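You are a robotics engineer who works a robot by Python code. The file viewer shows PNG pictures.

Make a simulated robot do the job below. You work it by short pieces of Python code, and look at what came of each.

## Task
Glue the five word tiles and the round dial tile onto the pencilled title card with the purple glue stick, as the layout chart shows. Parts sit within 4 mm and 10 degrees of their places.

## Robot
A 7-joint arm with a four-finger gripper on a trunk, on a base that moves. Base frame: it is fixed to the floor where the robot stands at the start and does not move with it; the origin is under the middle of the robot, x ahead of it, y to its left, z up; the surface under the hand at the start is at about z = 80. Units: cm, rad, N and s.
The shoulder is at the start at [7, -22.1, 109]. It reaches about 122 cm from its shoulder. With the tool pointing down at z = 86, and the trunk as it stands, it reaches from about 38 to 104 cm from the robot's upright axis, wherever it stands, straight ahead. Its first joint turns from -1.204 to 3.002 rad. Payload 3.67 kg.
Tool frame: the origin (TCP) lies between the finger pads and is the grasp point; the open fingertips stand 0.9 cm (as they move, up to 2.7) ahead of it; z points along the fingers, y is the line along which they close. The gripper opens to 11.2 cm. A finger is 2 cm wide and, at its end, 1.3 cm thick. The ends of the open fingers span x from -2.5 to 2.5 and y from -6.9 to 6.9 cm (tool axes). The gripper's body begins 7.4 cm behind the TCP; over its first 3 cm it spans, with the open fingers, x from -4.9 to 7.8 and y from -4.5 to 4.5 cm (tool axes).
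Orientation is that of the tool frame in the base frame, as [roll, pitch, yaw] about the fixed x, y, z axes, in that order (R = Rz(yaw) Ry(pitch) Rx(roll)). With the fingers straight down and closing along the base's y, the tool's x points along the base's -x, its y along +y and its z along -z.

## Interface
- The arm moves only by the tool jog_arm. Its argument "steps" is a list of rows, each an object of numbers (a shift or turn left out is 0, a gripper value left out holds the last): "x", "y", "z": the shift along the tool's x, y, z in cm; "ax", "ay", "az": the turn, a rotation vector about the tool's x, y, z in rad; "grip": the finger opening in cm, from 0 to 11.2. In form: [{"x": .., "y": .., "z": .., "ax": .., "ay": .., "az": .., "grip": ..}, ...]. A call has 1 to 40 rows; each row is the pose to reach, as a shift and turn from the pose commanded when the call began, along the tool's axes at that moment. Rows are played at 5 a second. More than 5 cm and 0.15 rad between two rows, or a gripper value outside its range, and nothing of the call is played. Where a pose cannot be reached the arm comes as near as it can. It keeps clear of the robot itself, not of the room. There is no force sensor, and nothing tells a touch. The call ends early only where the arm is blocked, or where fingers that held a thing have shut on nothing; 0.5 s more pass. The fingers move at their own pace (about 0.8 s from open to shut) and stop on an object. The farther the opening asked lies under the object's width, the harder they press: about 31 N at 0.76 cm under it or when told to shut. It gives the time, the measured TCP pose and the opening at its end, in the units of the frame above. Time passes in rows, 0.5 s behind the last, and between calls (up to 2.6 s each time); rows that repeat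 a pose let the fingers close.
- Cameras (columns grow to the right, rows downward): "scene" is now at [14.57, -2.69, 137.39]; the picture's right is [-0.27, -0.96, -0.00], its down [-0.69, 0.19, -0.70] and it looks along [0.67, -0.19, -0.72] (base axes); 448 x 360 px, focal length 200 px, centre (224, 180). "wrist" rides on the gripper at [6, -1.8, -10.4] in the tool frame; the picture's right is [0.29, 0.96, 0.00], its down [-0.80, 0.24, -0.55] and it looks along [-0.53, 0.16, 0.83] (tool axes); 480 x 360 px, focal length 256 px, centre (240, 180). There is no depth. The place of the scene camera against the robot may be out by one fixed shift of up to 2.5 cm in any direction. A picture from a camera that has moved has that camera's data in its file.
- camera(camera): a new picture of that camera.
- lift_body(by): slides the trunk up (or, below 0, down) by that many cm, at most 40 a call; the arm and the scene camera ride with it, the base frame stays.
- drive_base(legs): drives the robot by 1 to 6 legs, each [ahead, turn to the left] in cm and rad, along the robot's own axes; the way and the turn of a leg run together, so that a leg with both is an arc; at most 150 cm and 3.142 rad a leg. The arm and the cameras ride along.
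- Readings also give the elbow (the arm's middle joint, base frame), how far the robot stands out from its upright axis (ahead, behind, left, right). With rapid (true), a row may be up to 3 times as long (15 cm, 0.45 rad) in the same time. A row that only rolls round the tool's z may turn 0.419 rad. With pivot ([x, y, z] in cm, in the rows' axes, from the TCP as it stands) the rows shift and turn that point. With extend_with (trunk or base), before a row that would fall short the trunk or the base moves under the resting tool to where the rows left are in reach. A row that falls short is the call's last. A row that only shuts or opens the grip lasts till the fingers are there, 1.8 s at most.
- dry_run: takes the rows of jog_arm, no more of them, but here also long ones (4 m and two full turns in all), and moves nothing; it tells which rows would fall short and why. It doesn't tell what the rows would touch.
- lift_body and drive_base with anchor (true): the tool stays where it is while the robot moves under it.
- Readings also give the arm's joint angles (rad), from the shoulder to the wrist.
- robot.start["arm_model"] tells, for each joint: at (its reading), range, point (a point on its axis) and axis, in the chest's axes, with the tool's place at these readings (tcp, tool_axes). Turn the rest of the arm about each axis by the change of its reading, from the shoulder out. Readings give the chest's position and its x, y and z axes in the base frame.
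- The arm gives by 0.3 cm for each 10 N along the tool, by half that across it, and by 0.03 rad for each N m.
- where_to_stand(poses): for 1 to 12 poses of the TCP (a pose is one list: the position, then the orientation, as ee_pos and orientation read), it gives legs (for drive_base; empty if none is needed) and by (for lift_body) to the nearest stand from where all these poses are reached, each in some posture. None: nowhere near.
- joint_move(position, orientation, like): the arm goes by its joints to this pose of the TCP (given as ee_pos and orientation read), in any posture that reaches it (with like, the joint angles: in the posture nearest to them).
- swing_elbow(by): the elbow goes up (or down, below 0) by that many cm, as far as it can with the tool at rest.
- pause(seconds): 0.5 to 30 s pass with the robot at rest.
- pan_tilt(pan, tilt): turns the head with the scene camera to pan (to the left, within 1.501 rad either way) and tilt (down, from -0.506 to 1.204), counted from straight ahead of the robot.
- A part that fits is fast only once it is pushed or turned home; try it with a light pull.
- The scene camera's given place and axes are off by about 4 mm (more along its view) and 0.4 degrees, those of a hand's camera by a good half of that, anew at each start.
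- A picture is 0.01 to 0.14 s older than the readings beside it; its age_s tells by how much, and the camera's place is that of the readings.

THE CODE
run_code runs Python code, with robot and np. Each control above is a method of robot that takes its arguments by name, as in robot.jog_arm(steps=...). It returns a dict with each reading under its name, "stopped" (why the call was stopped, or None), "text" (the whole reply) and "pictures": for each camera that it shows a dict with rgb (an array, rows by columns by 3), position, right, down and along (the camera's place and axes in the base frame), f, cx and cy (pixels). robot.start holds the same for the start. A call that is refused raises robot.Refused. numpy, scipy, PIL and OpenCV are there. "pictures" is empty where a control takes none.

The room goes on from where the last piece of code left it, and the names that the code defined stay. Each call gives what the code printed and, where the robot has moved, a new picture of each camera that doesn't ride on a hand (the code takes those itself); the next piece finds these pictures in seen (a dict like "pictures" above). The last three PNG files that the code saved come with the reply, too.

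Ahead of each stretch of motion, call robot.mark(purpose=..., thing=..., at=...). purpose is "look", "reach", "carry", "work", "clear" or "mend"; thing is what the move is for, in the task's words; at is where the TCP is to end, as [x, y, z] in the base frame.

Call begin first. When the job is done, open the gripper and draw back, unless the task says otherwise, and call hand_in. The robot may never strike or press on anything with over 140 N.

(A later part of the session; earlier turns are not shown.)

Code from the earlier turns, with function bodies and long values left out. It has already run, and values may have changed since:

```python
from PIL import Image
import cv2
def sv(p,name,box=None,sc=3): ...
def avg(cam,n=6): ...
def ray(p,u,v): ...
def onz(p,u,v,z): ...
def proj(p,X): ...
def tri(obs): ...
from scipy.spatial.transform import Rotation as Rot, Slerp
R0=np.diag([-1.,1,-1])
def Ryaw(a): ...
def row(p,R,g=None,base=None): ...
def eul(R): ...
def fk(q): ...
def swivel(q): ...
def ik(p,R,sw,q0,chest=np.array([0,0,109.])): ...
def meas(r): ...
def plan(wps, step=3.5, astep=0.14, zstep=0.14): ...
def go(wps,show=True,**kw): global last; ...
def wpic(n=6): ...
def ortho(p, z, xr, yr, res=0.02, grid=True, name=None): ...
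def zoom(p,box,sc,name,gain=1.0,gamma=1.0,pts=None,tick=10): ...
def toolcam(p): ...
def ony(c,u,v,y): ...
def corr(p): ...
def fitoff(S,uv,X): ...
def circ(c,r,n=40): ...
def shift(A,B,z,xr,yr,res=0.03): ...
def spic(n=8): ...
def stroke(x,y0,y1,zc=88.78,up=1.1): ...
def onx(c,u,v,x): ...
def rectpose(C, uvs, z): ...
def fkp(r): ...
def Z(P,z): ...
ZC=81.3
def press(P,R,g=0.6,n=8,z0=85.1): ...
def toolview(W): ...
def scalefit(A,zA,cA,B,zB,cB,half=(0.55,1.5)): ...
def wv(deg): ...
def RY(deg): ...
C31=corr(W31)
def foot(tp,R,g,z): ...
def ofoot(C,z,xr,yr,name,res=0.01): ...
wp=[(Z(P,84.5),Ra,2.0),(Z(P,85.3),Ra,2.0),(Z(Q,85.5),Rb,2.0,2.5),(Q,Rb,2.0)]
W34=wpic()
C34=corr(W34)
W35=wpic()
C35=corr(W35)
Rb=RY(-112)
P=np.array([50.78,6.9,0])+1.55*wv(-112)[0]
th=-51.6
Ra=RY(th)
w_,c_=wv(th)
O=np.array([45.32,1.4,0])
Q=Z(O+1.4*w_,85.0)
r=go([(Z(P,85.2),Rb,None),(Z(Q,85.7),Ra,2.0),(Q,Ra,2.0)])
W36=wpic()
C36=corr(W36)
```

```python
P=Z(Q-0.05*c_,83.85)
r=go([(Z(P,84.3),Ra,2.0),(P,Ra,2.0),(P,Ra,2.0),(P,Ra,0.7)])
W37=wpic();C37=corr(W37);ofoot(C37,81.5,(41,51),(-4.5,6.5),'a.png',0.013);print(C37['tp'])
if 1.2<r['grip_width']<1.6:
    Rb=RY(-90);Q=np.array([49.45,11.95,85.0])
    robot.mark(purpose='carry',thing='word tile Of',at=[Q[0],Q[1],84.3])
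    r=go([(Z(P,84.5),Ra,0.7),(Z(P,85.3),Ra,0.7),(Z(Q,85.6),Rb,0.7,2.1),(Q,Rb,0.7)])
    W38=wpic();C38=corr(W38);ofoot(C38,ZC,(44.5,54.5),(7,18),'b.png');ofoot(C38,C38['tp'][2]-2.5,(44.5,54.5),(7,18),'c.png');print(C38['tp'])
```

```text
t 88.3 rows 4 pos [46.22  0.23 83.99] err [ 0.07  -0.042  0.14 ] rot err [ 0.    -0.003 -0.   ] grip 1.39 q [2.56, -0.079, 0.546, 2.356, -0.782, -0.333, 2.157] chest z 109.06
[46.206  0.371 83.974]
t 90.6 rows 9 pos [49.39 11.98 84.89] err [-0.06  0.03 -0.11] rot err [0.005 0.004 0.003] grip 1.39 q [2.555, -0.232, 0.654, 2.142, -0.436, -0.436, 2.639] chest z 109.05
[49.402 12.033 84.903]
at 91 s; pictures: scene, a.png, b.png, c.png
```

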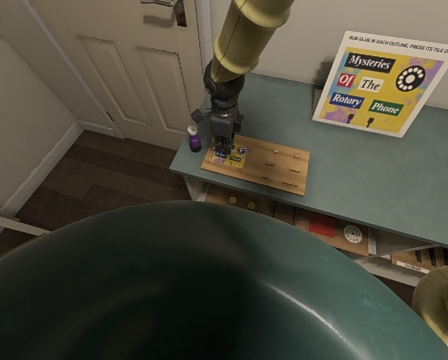

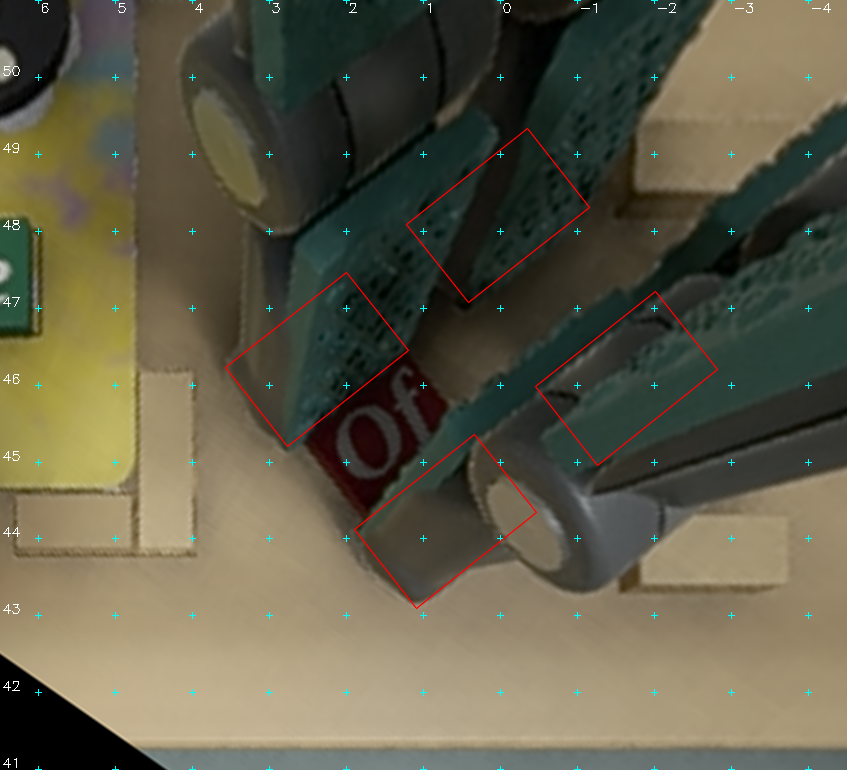

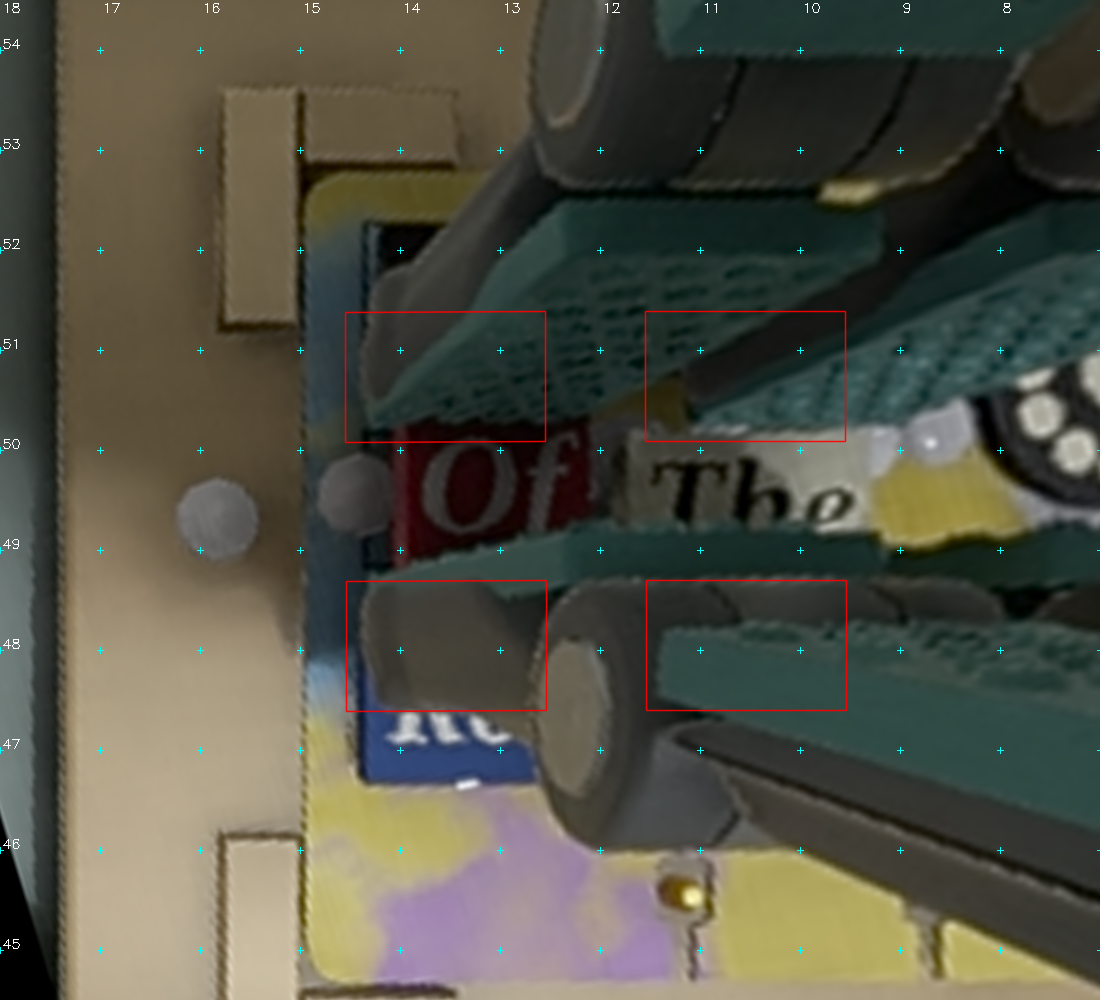

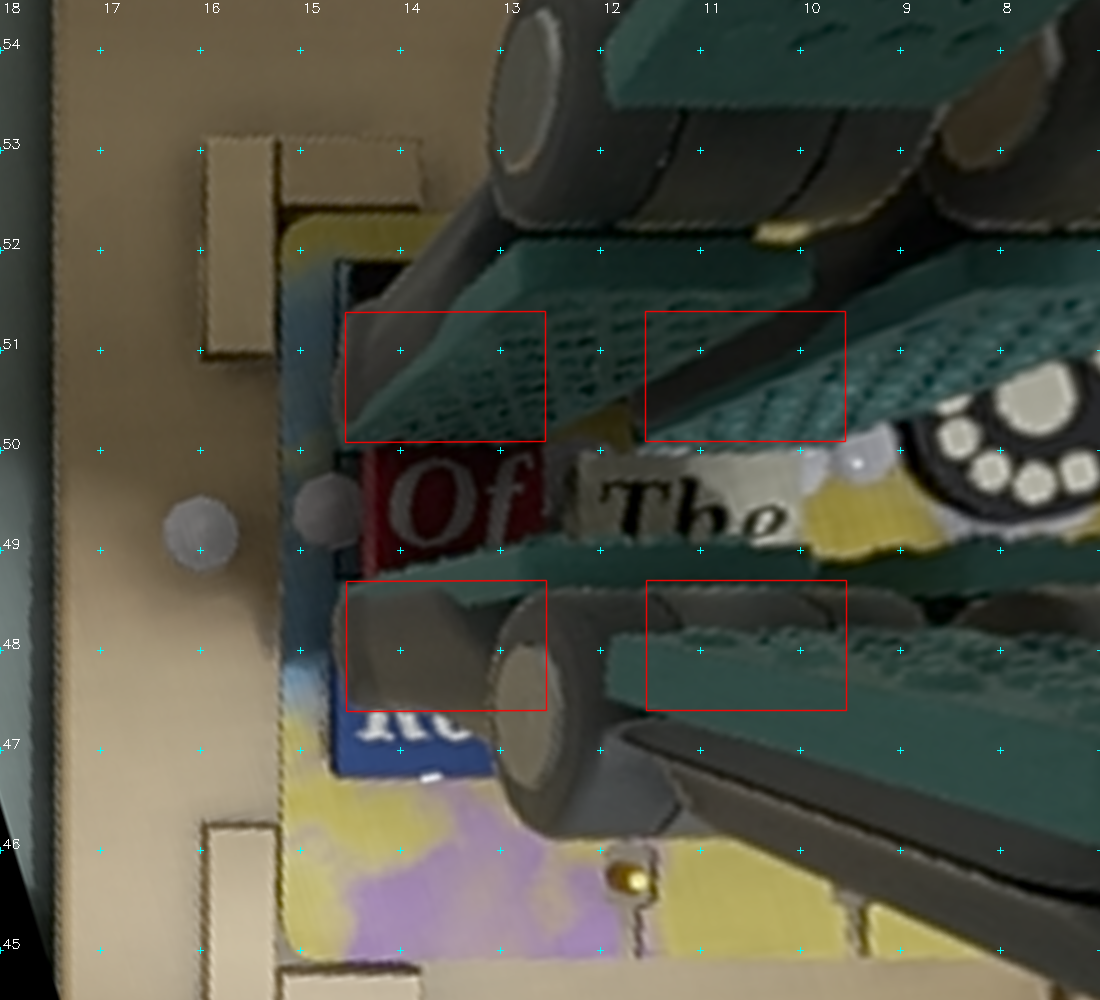

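```python
P=Z(Q+[0.1,0.16,0],84.3)
r=go([(Z(P,84.55),Rb,0.7),(P,Rb,0.7),(P,Rb,0.7),(P,Rb,1.9),(Z(P,85.1),Rb,1.9)])
W39=wpic();C39=corr(W39);ofoot(C39,81.6,(44.5,54.5),(7,18),'b.png');print(C39['tp'])
```

```text
t 92.2 rows 5 pos [49.47 12.12 84.98] err [-0.08  0.01 -0.12] rot err [ 0.001 -0.001  0.   ] grip 1.92 q [2.552, -0.227, 0.663, 2.138, -0.469, -0.447, 2.67] chest z 109.04
[49.564 12.206 85.026]
at 92 s; pictures: scene, b.png
```

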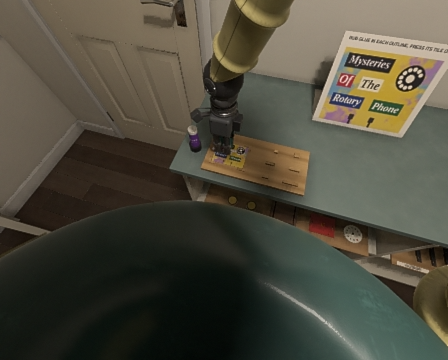

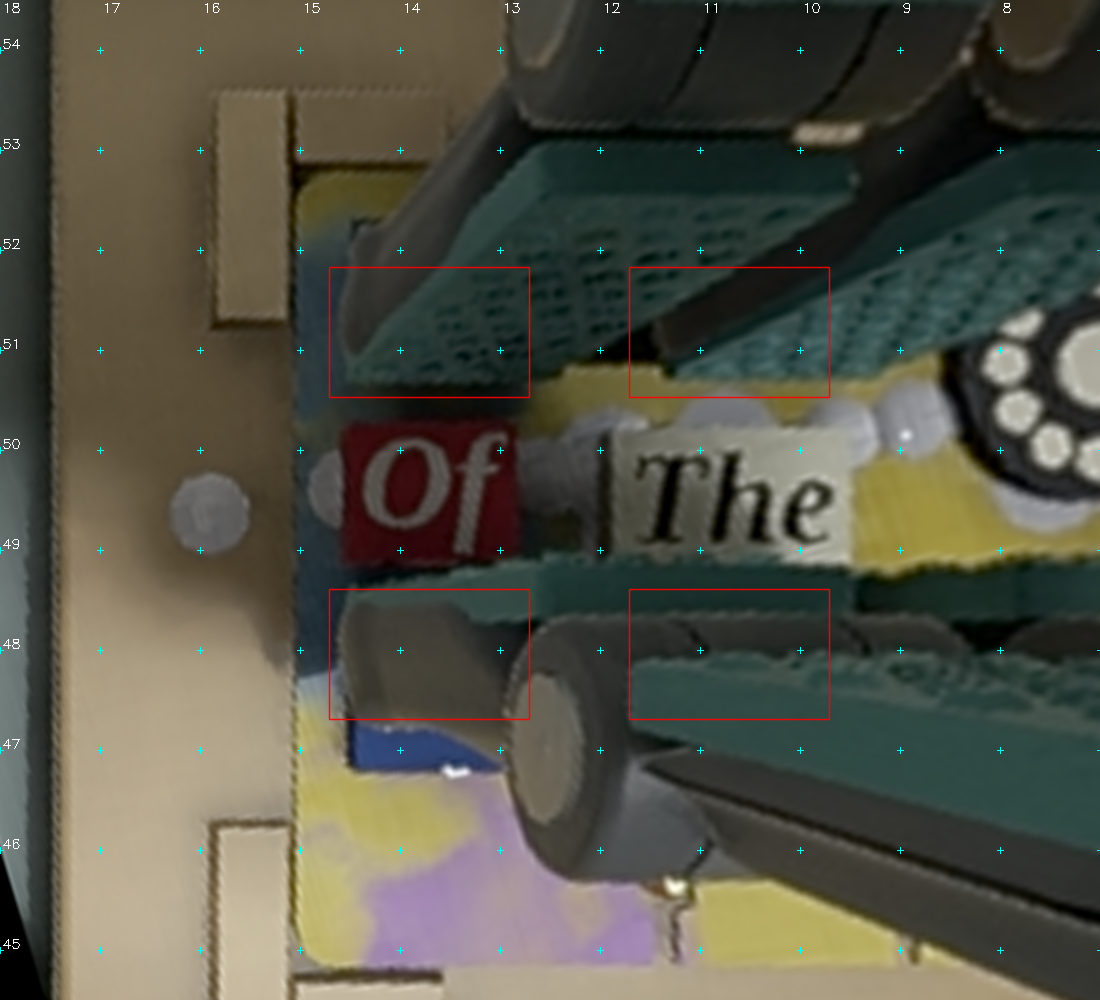

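```python
P=np.array([49.53,12.08,0])
robot.mark(purpose='work',thing='word tile Of',at=[P[0],P[1],84.3])
r=go([(Z(P,85.0),Rb,0.0),(Z(P,84.9),Rb,0.0),(Z(P,84.45),Rb,0.0)]+[(Z(P,83.65),Rb,0.0)]*10)
W40=wpic();C40=corr(W40)
r=go([(Z(P,84.08),Rb,None),(Z(P+[0.16,0,0],84.08),Rb,None),(Z(P+[0.33,0,0],84.08),Rb,None)])
W41=wpic();C41=corr(W41);print(C40['tp'],C41['tp'])
ofoot(C40,81.6,(44.5,54.5),(7,18),'a.png');ofoot(C41,81.6,(44.5,54.5),(7,18),'b.png')
```

```text
t 94.9 rows 13 pos [49.49 12.11 84.15] err [-0.04  0.03  0.5 ] rot err [-0.001 -0.002  0.   ] grip 0.0 q [2.538, -0.234, 0.658, 2.136, -0.485, -0.435, 2.686] chest z 108.96
t 95.8 rows 3 pos [49.58 12.06 84.23] err [-0.28 -0.02  0.15] rot err [ 0.     0.005 -0.004] grip 0.0 q [2.532, -0.229, 0.658, 2.131, -0.482, -0.443, 2.679] chest z 108.95
[49.471 12.243 84.176] [49.646 12.191 84.248]
at 96 s; pictures: scene, a.png, b.png
```

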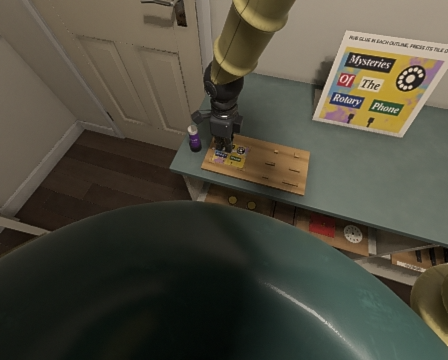

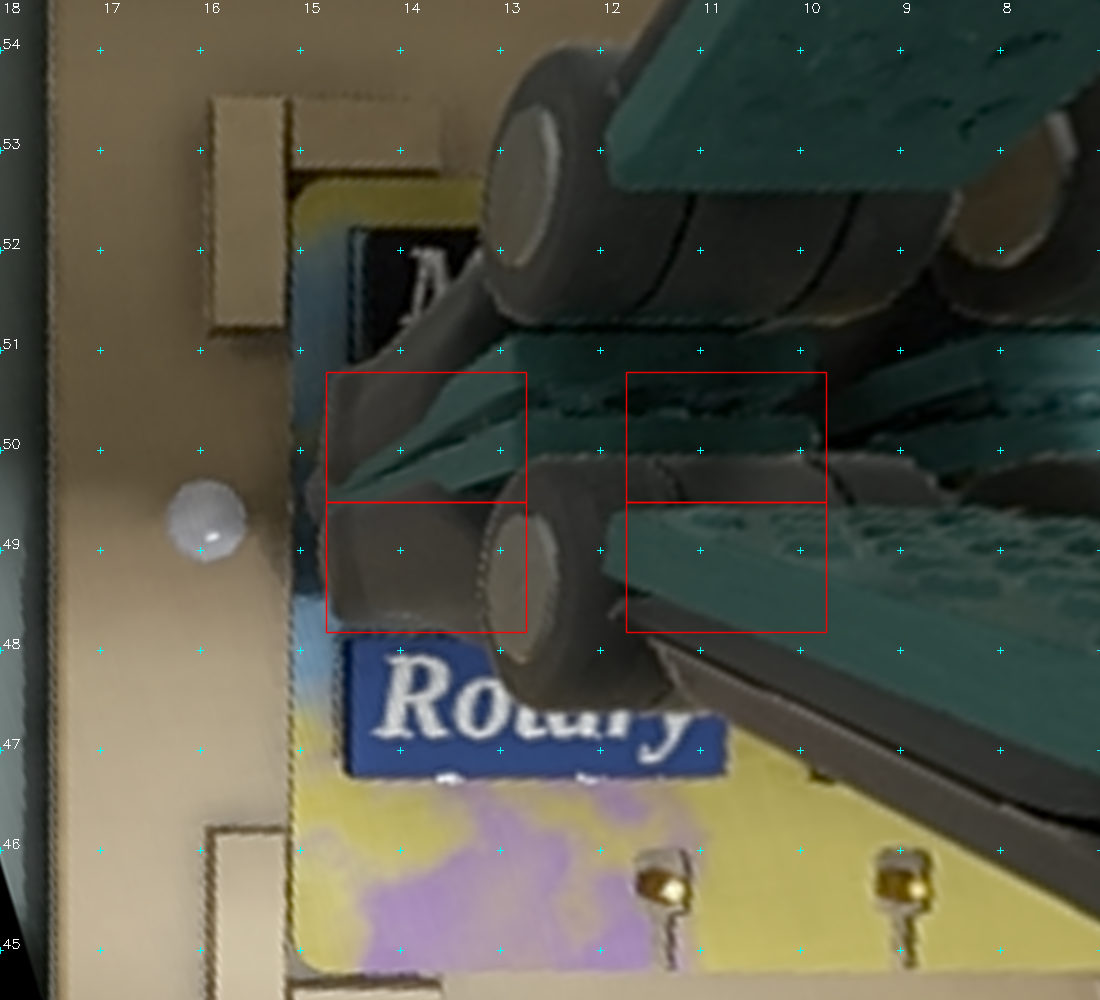

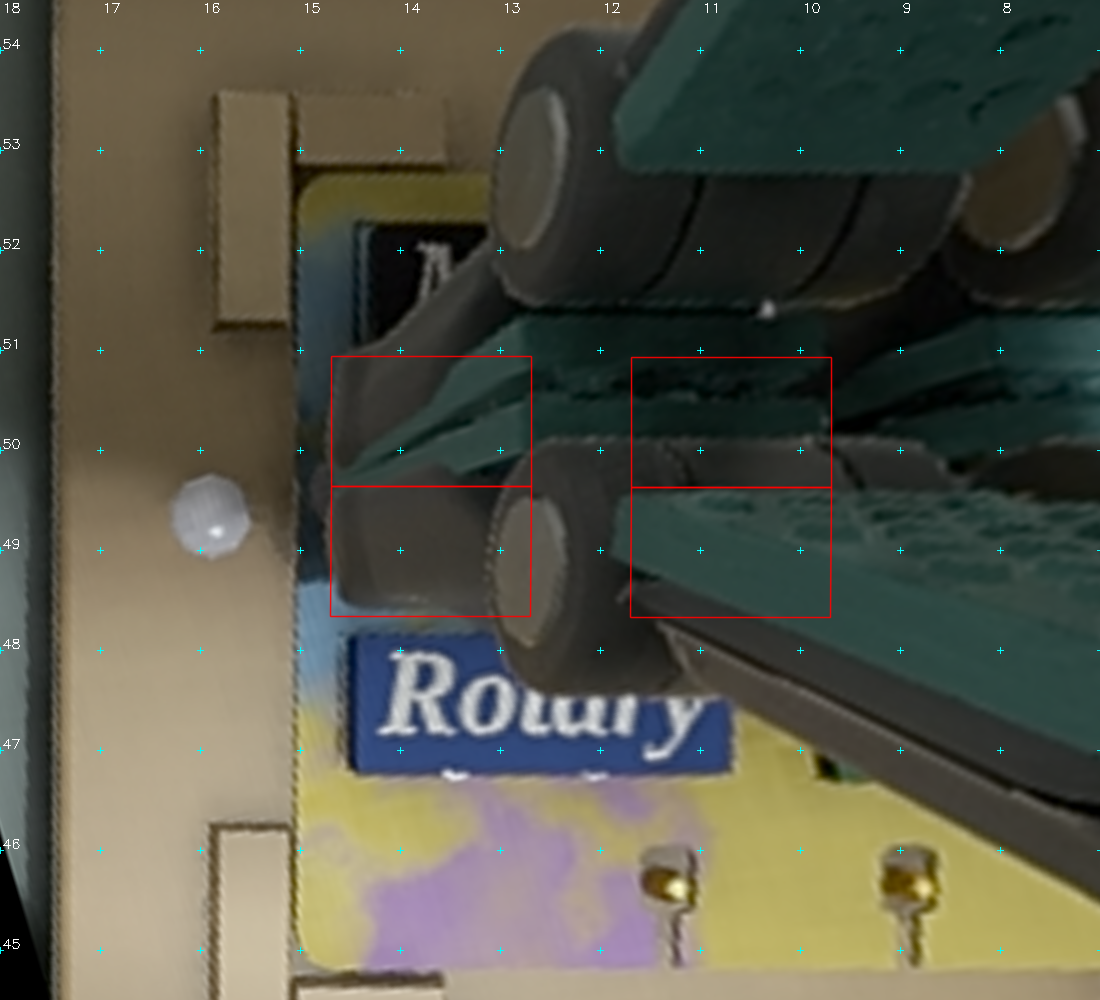

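```python
robot.mark(purpose='clear',thing='title card',at=[49.7,12.5,93])
r=go([((49.8,12.08,85.2),Rb,None),((49.75,12.2,87.5),Rb,None),((49.7,12.5,93),Rb,11.2,2.0)])
W42=wpic(10);C42=corr(W42);zoom(C42,(0,0,480,300),3,'a.png',gamma=0.8,tick=40)
ortho(C42,81.6,(43,55),(3,17),res=0.0125,name='b.png');ortho(C42,81.3,(43,55),(3,17),res=0.0125,name='c.png');
```

```text
t 97.4 rows 5 pos [49.67 12.44 93.01] err [-0.03 -0.06  0.01] rot err [ 0.002  0.003 -0.003] grip 11.2 q [2.637, -0.119, 0.738, 2.121, -0.443, -0.613, 2.651] chest z 108.9
at 97 s; pictures: scene, a.png, b.png, c.png
```

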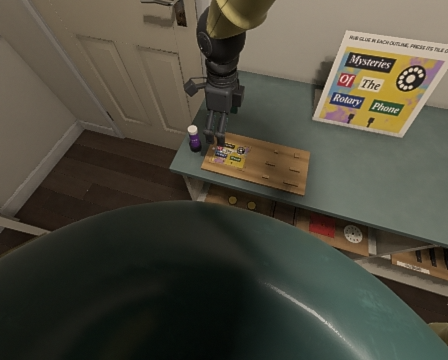

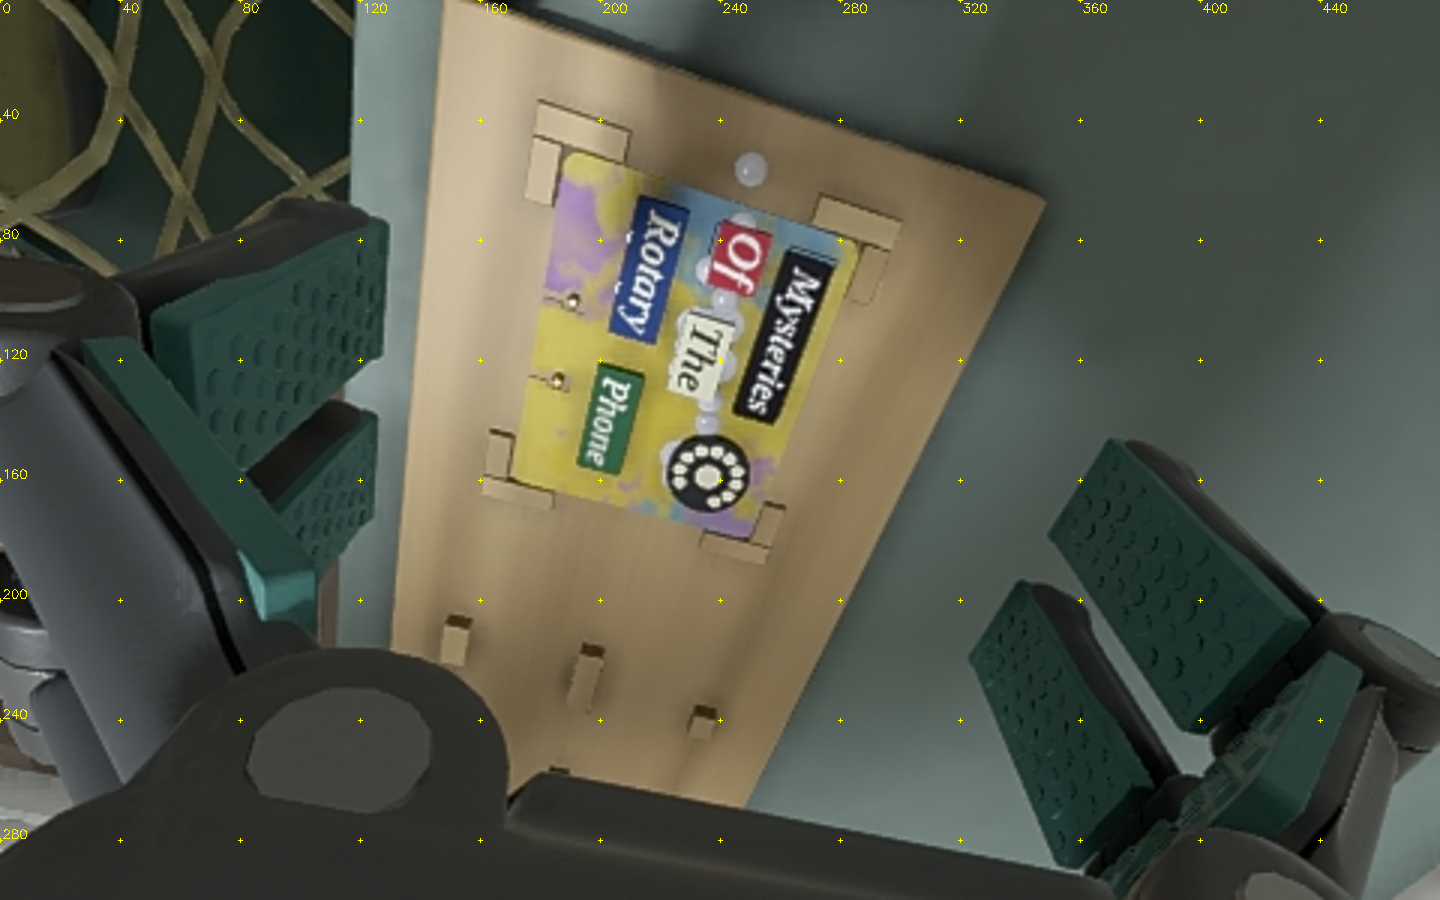

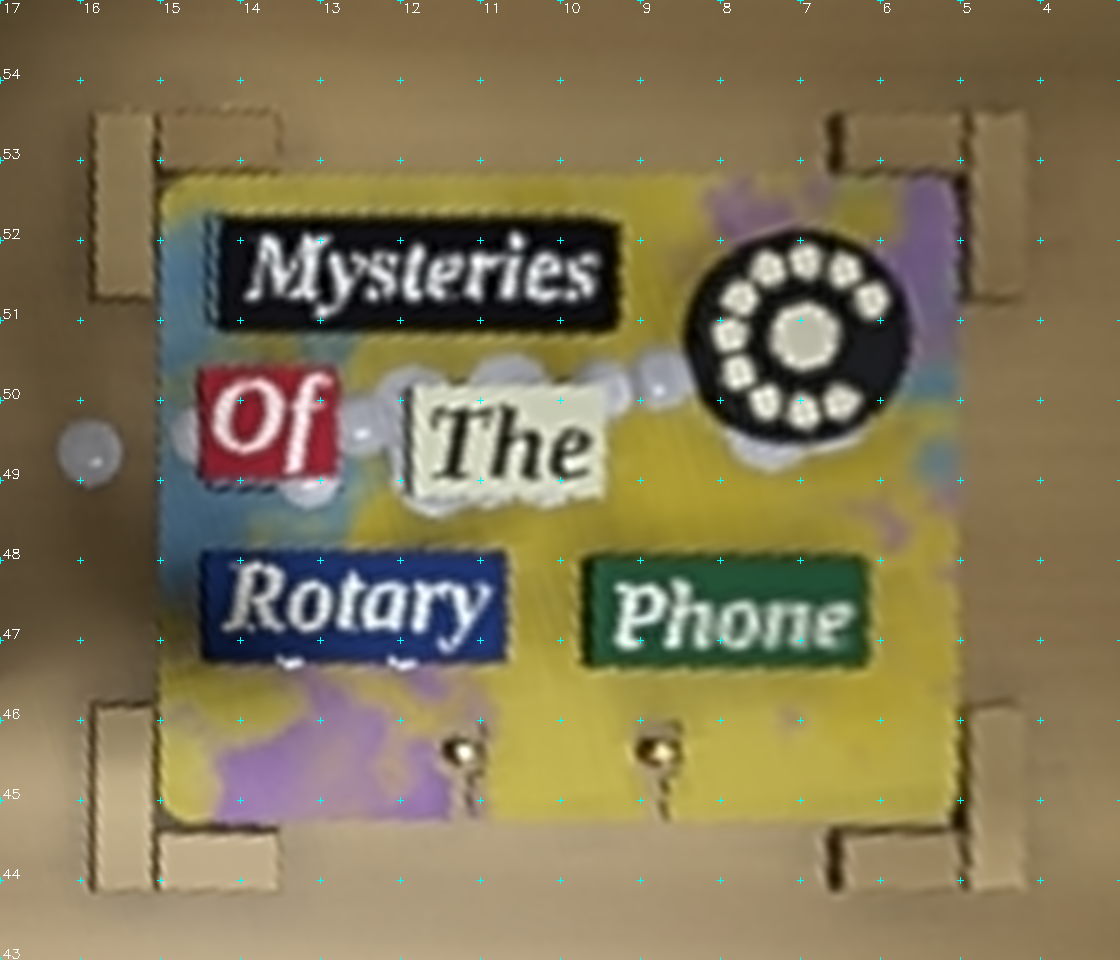

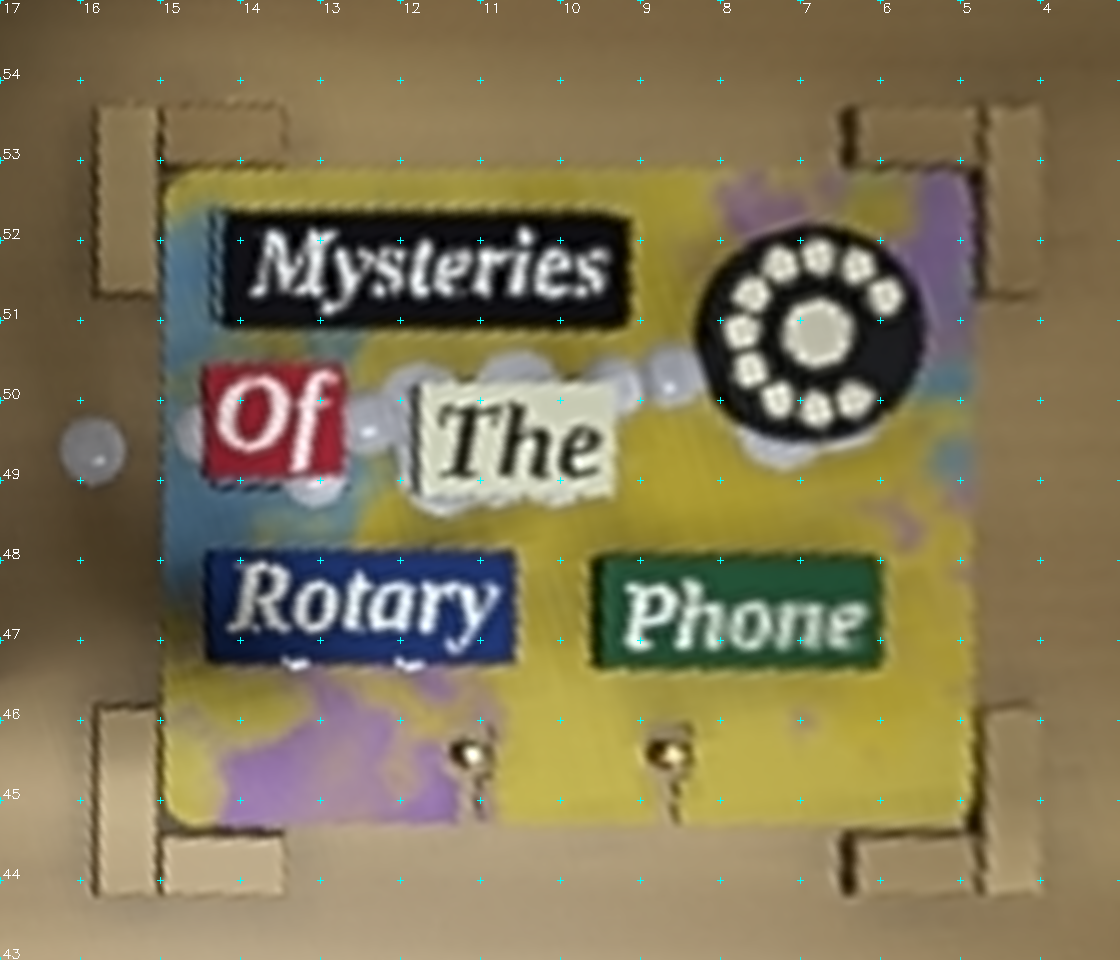

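```python
zoom(C42,(195,45,290,180),9,'a.png',gamma=0.8,tick=20)
zoom(C31,(395,5,480,90),10,'b.png',gamma=1.5,tick=20)
zoom(C36,(330,30,480,170),7,'c.png',gamma=1.0,tick=20)
for uv in [(445,27),(427,37),(417,53),(441,65),(430,59),(441,45),(458,39),(474,33)]:
    print(uv,C31['rgb'][uv[1]-2:uv[1]+3,uv[0]-2:uv[0]+3].mean((0,1)))
```

```text
(445, 27) [217.833 226.733 237.513]
(427, 37) [217.94 226.86 237.56]
(417, 53) [217.813 226.747 237.653]
(441, 65) [217.153 226.007 236.82 ]
(430, 59) [217.56  226.42  237.153]
(441, 45) [217.36  226.193 237.28 ]
(458, 39) [217.687 226.673 237.453]
(474, 33) [217.3   226.213 236.953]
at 97 s; pictures: a.png, b.png, c.png
```

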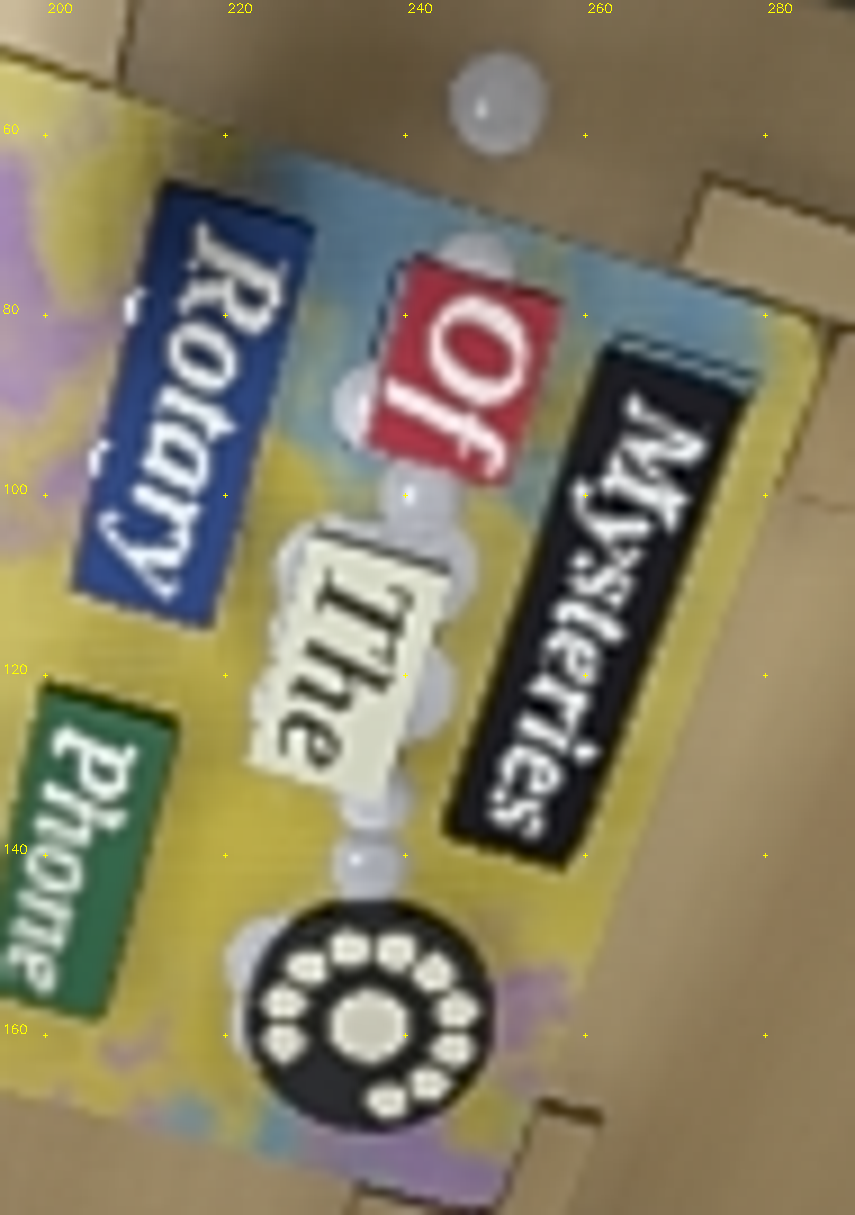

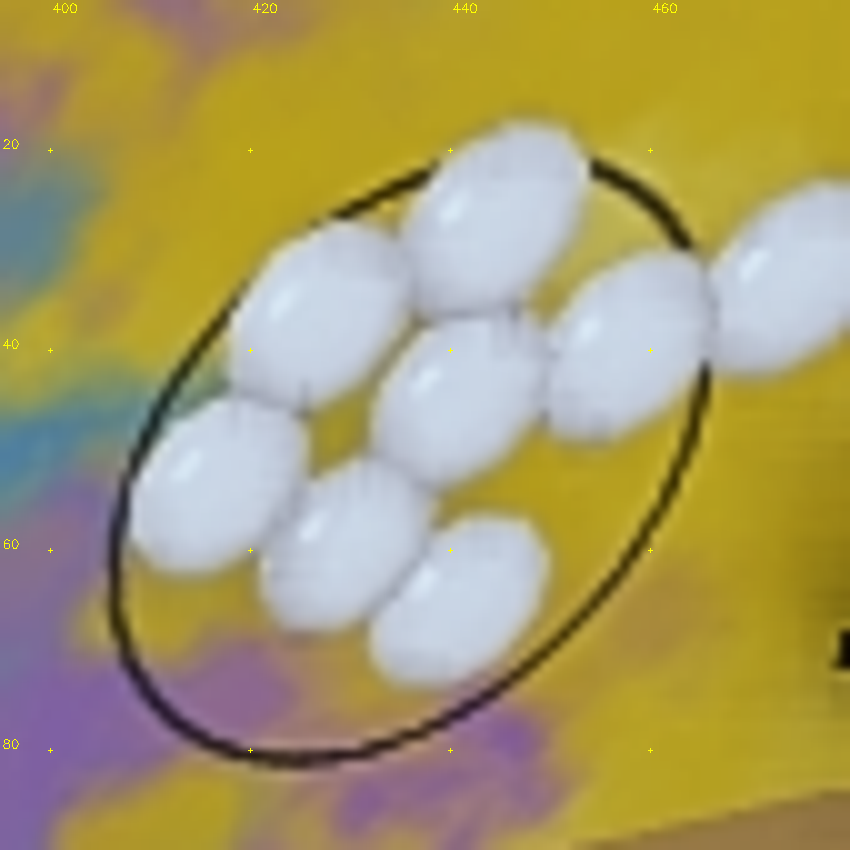

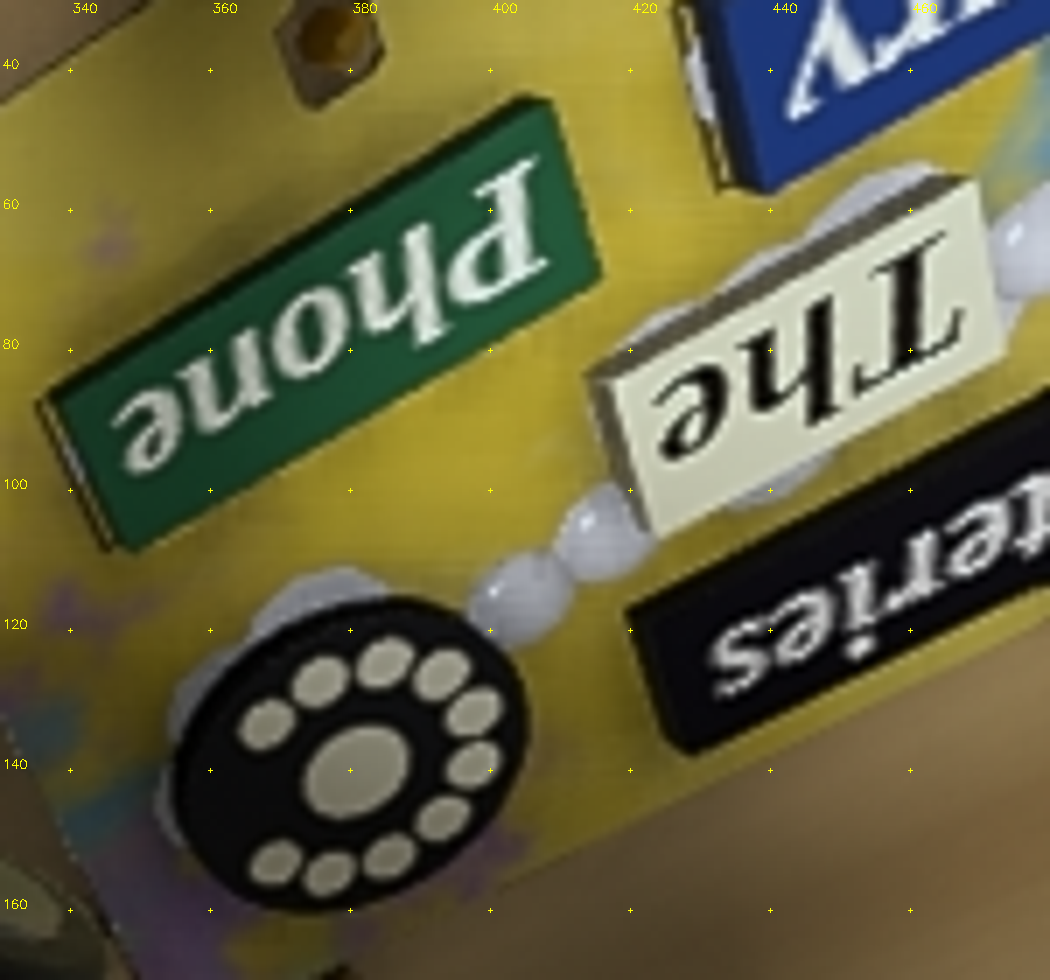

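```python
beads=np.array([(50.3,7.78),(50.2,8.5),(50.03,9.25),(49.6,7.12),(49.85,6.38),(50.48,6.02),(49.9,10.4)])
def ov(C,off,name,gam=0.5):
    res=0.005;xr=(48.5,53);yr=(5,11)
    im=ortho({**C,'rgb':255*(C['rgb']/255)**gam},81.3,xr,yr,res,False).copy();im2=im.copy()
    for i,b in enumerate(beads+off):
        cv2.circle(im2,(int((yr[1]-b[1])/res),int((xr[1]-b[0])/res)),int((0.4 if i in(1,2) else 0.57)/res),(255,0,0),1,cv2.LINE_AA)
    Image.fromarray(im2).save(name)
ov(C35,np.array([0.17,0.0]),'a.png');ov(C42,np.array([0.17,0.1]),'b.png');ov(C36,np.array([0.1,0.0]),'c.png')
```

```text
at 97 s; pictures: a.png, b.png, c.png
```

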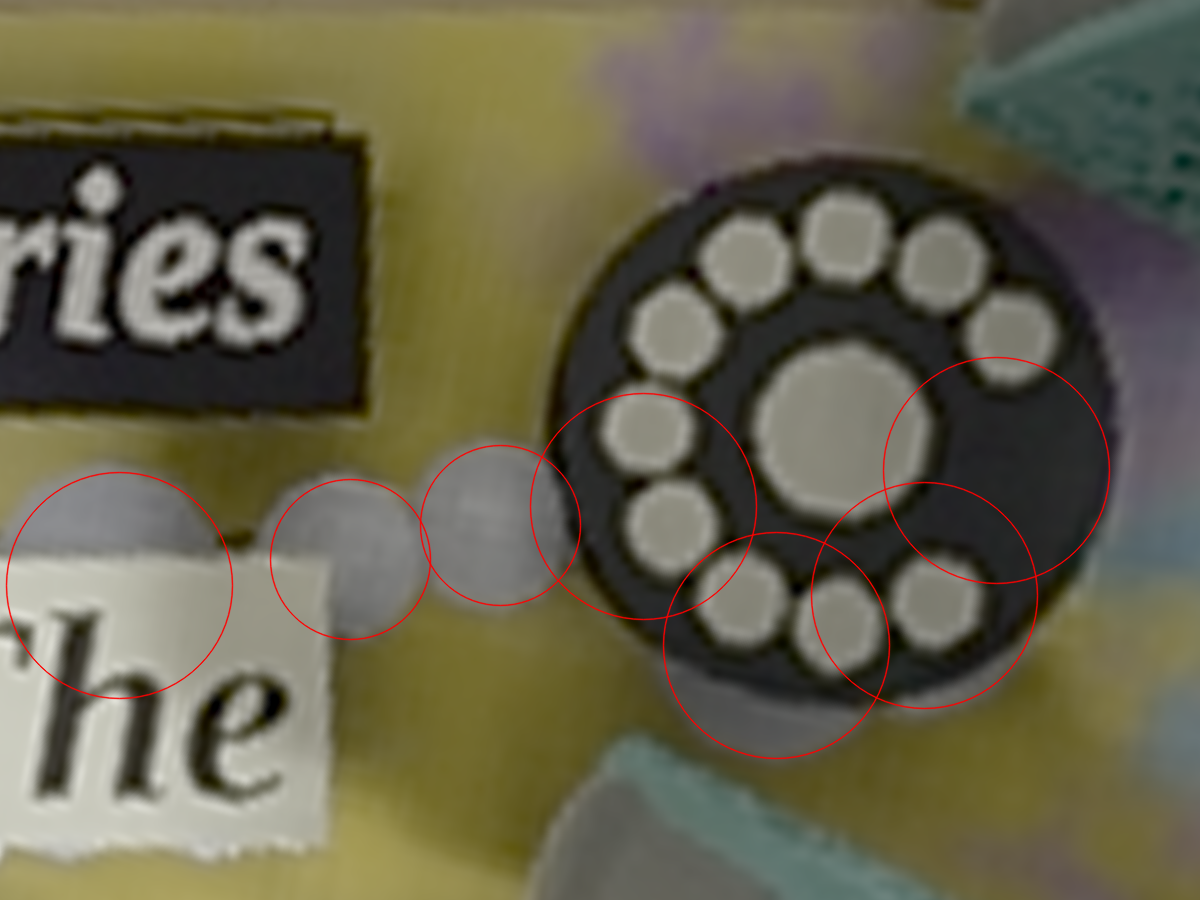

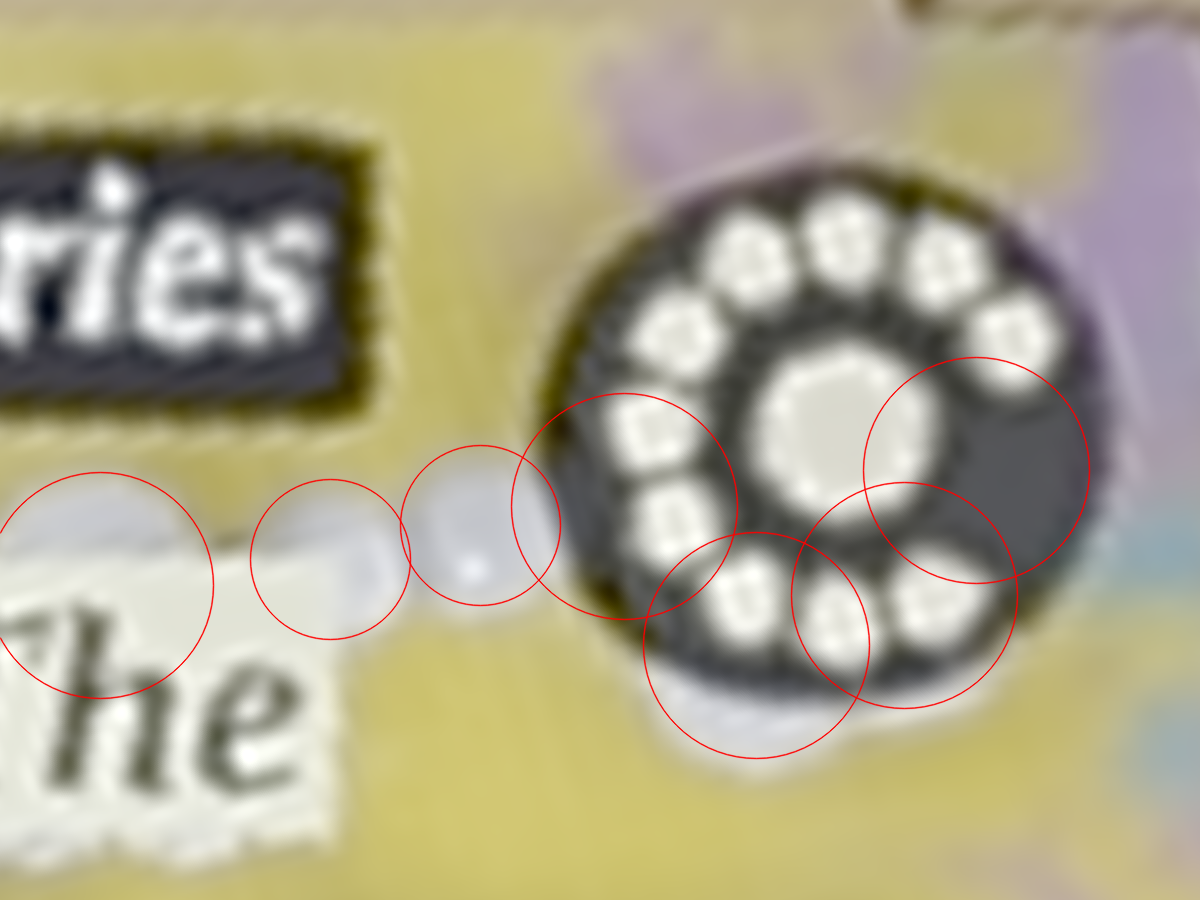

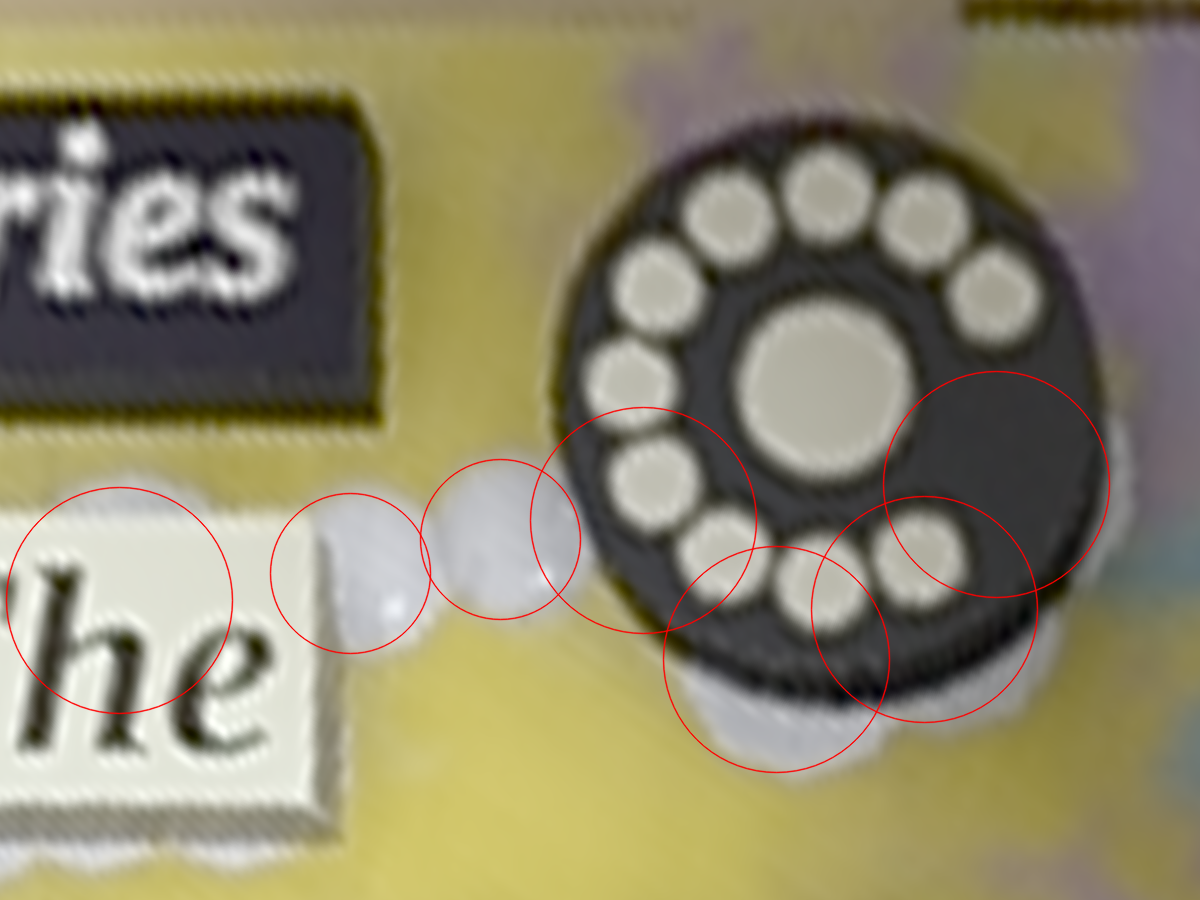

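```python
Rt=Rot.from_euler('y',-7,degrees=True).as_matrix()@R0
TIP=np.array([2.5,0,2.68])
def T(x,y,z): return np.array([x,y,z])-Rt@TIP
robot.mark(purpose='mend',thing='word tile Of',at=list(T(49.6,13.35,81.6)))
r=go([(T(49.6,13.35,83.4),Rt,0.5),(T(49.6,13.35,82.5),Rt,0.5)])
W43=wpic();C43=corr(W43);zoom(C43,(150,0,350,170),6,'a.png',gamma=0.6);ortho(C43,81.6,(44.5,54.5),(7,18),0.01,name='b.png');print(C43['tp']+C43['tR']@TIP)
```

```text
t 100.5 rows 13 pos [51.85 13.29 85.43] err [ 0.095 -0.06  -0.035] rot err [0.003 0.    0.001] grip 0.41 q [2.398, -0.072, 0.803, 2.128, -1.114, -0.607, 1.66] chest z 109.12
[49.642 13.269 82.453]
at 100 s; pictures: scene, a.png, b.png
```

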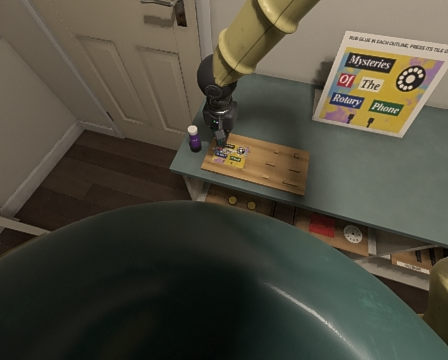

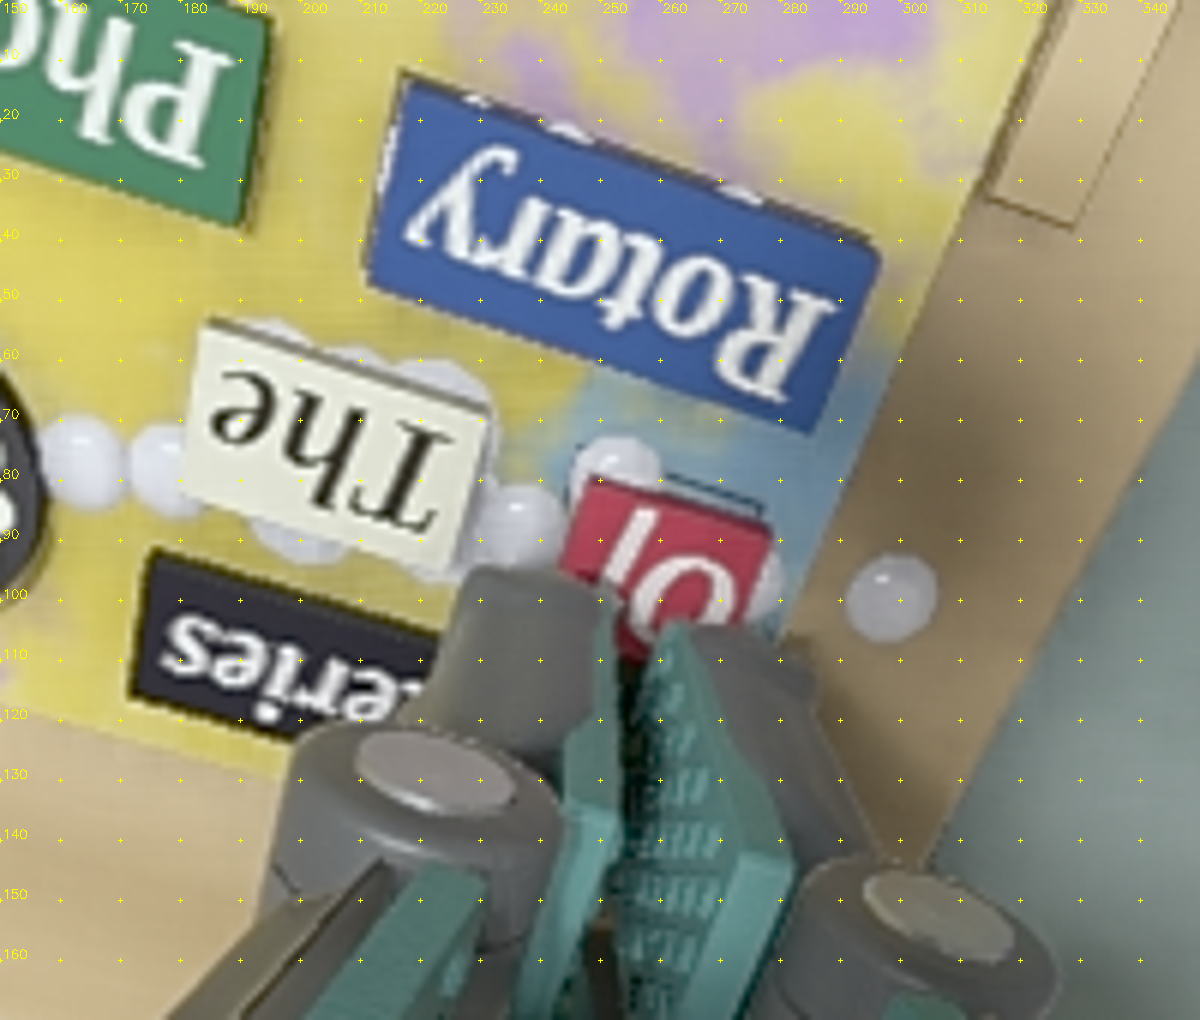

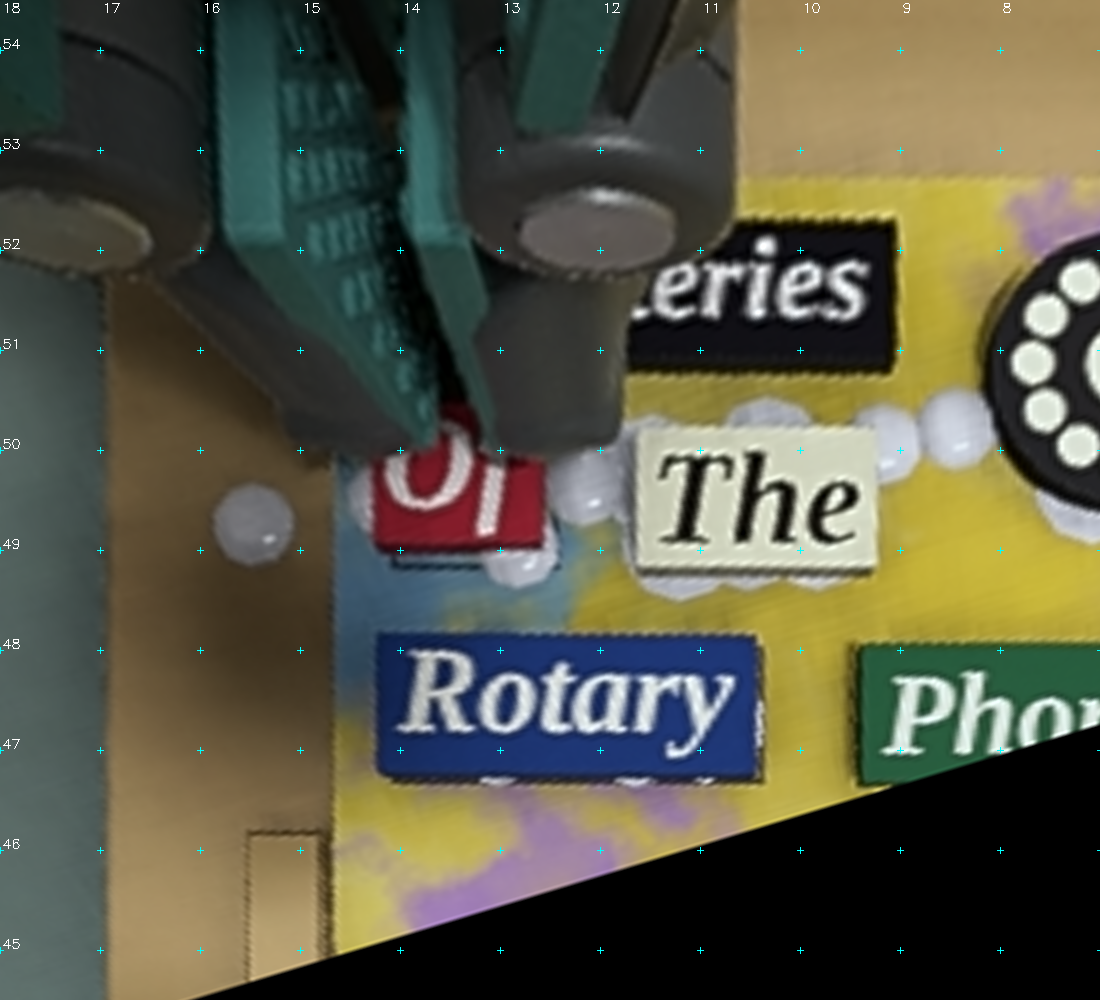

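```python
r=go([(T(49.67,13.47,81.8),Rt,None),(T(49.67,13.47,81.42),Rt,None),(T(49.67,13.47,81.42),Rt,None),(T(49.25,13.64,81.42),Rt,None,0.25)])
W44=wpic();C44=corr(W44);ortho(C44,81.6,(46,52),(10,17),0.007,name='a.png');print(C44['tp']+C44['tR']@TIP)
```

```text
t 101.7 rows 5 pos [51.54 13.57 84.53] err [ 0.135 -0.07   0.145] rot err [ 0.005  0.    -0.001] grip 0.0 q [2.396, -0.093, 0.794, 2.128, -1.122, -0.586, 1.677] chest z 109.12
[49.316 13.545 81.58 ]
at 102 s; pictures: scene, a.png
```

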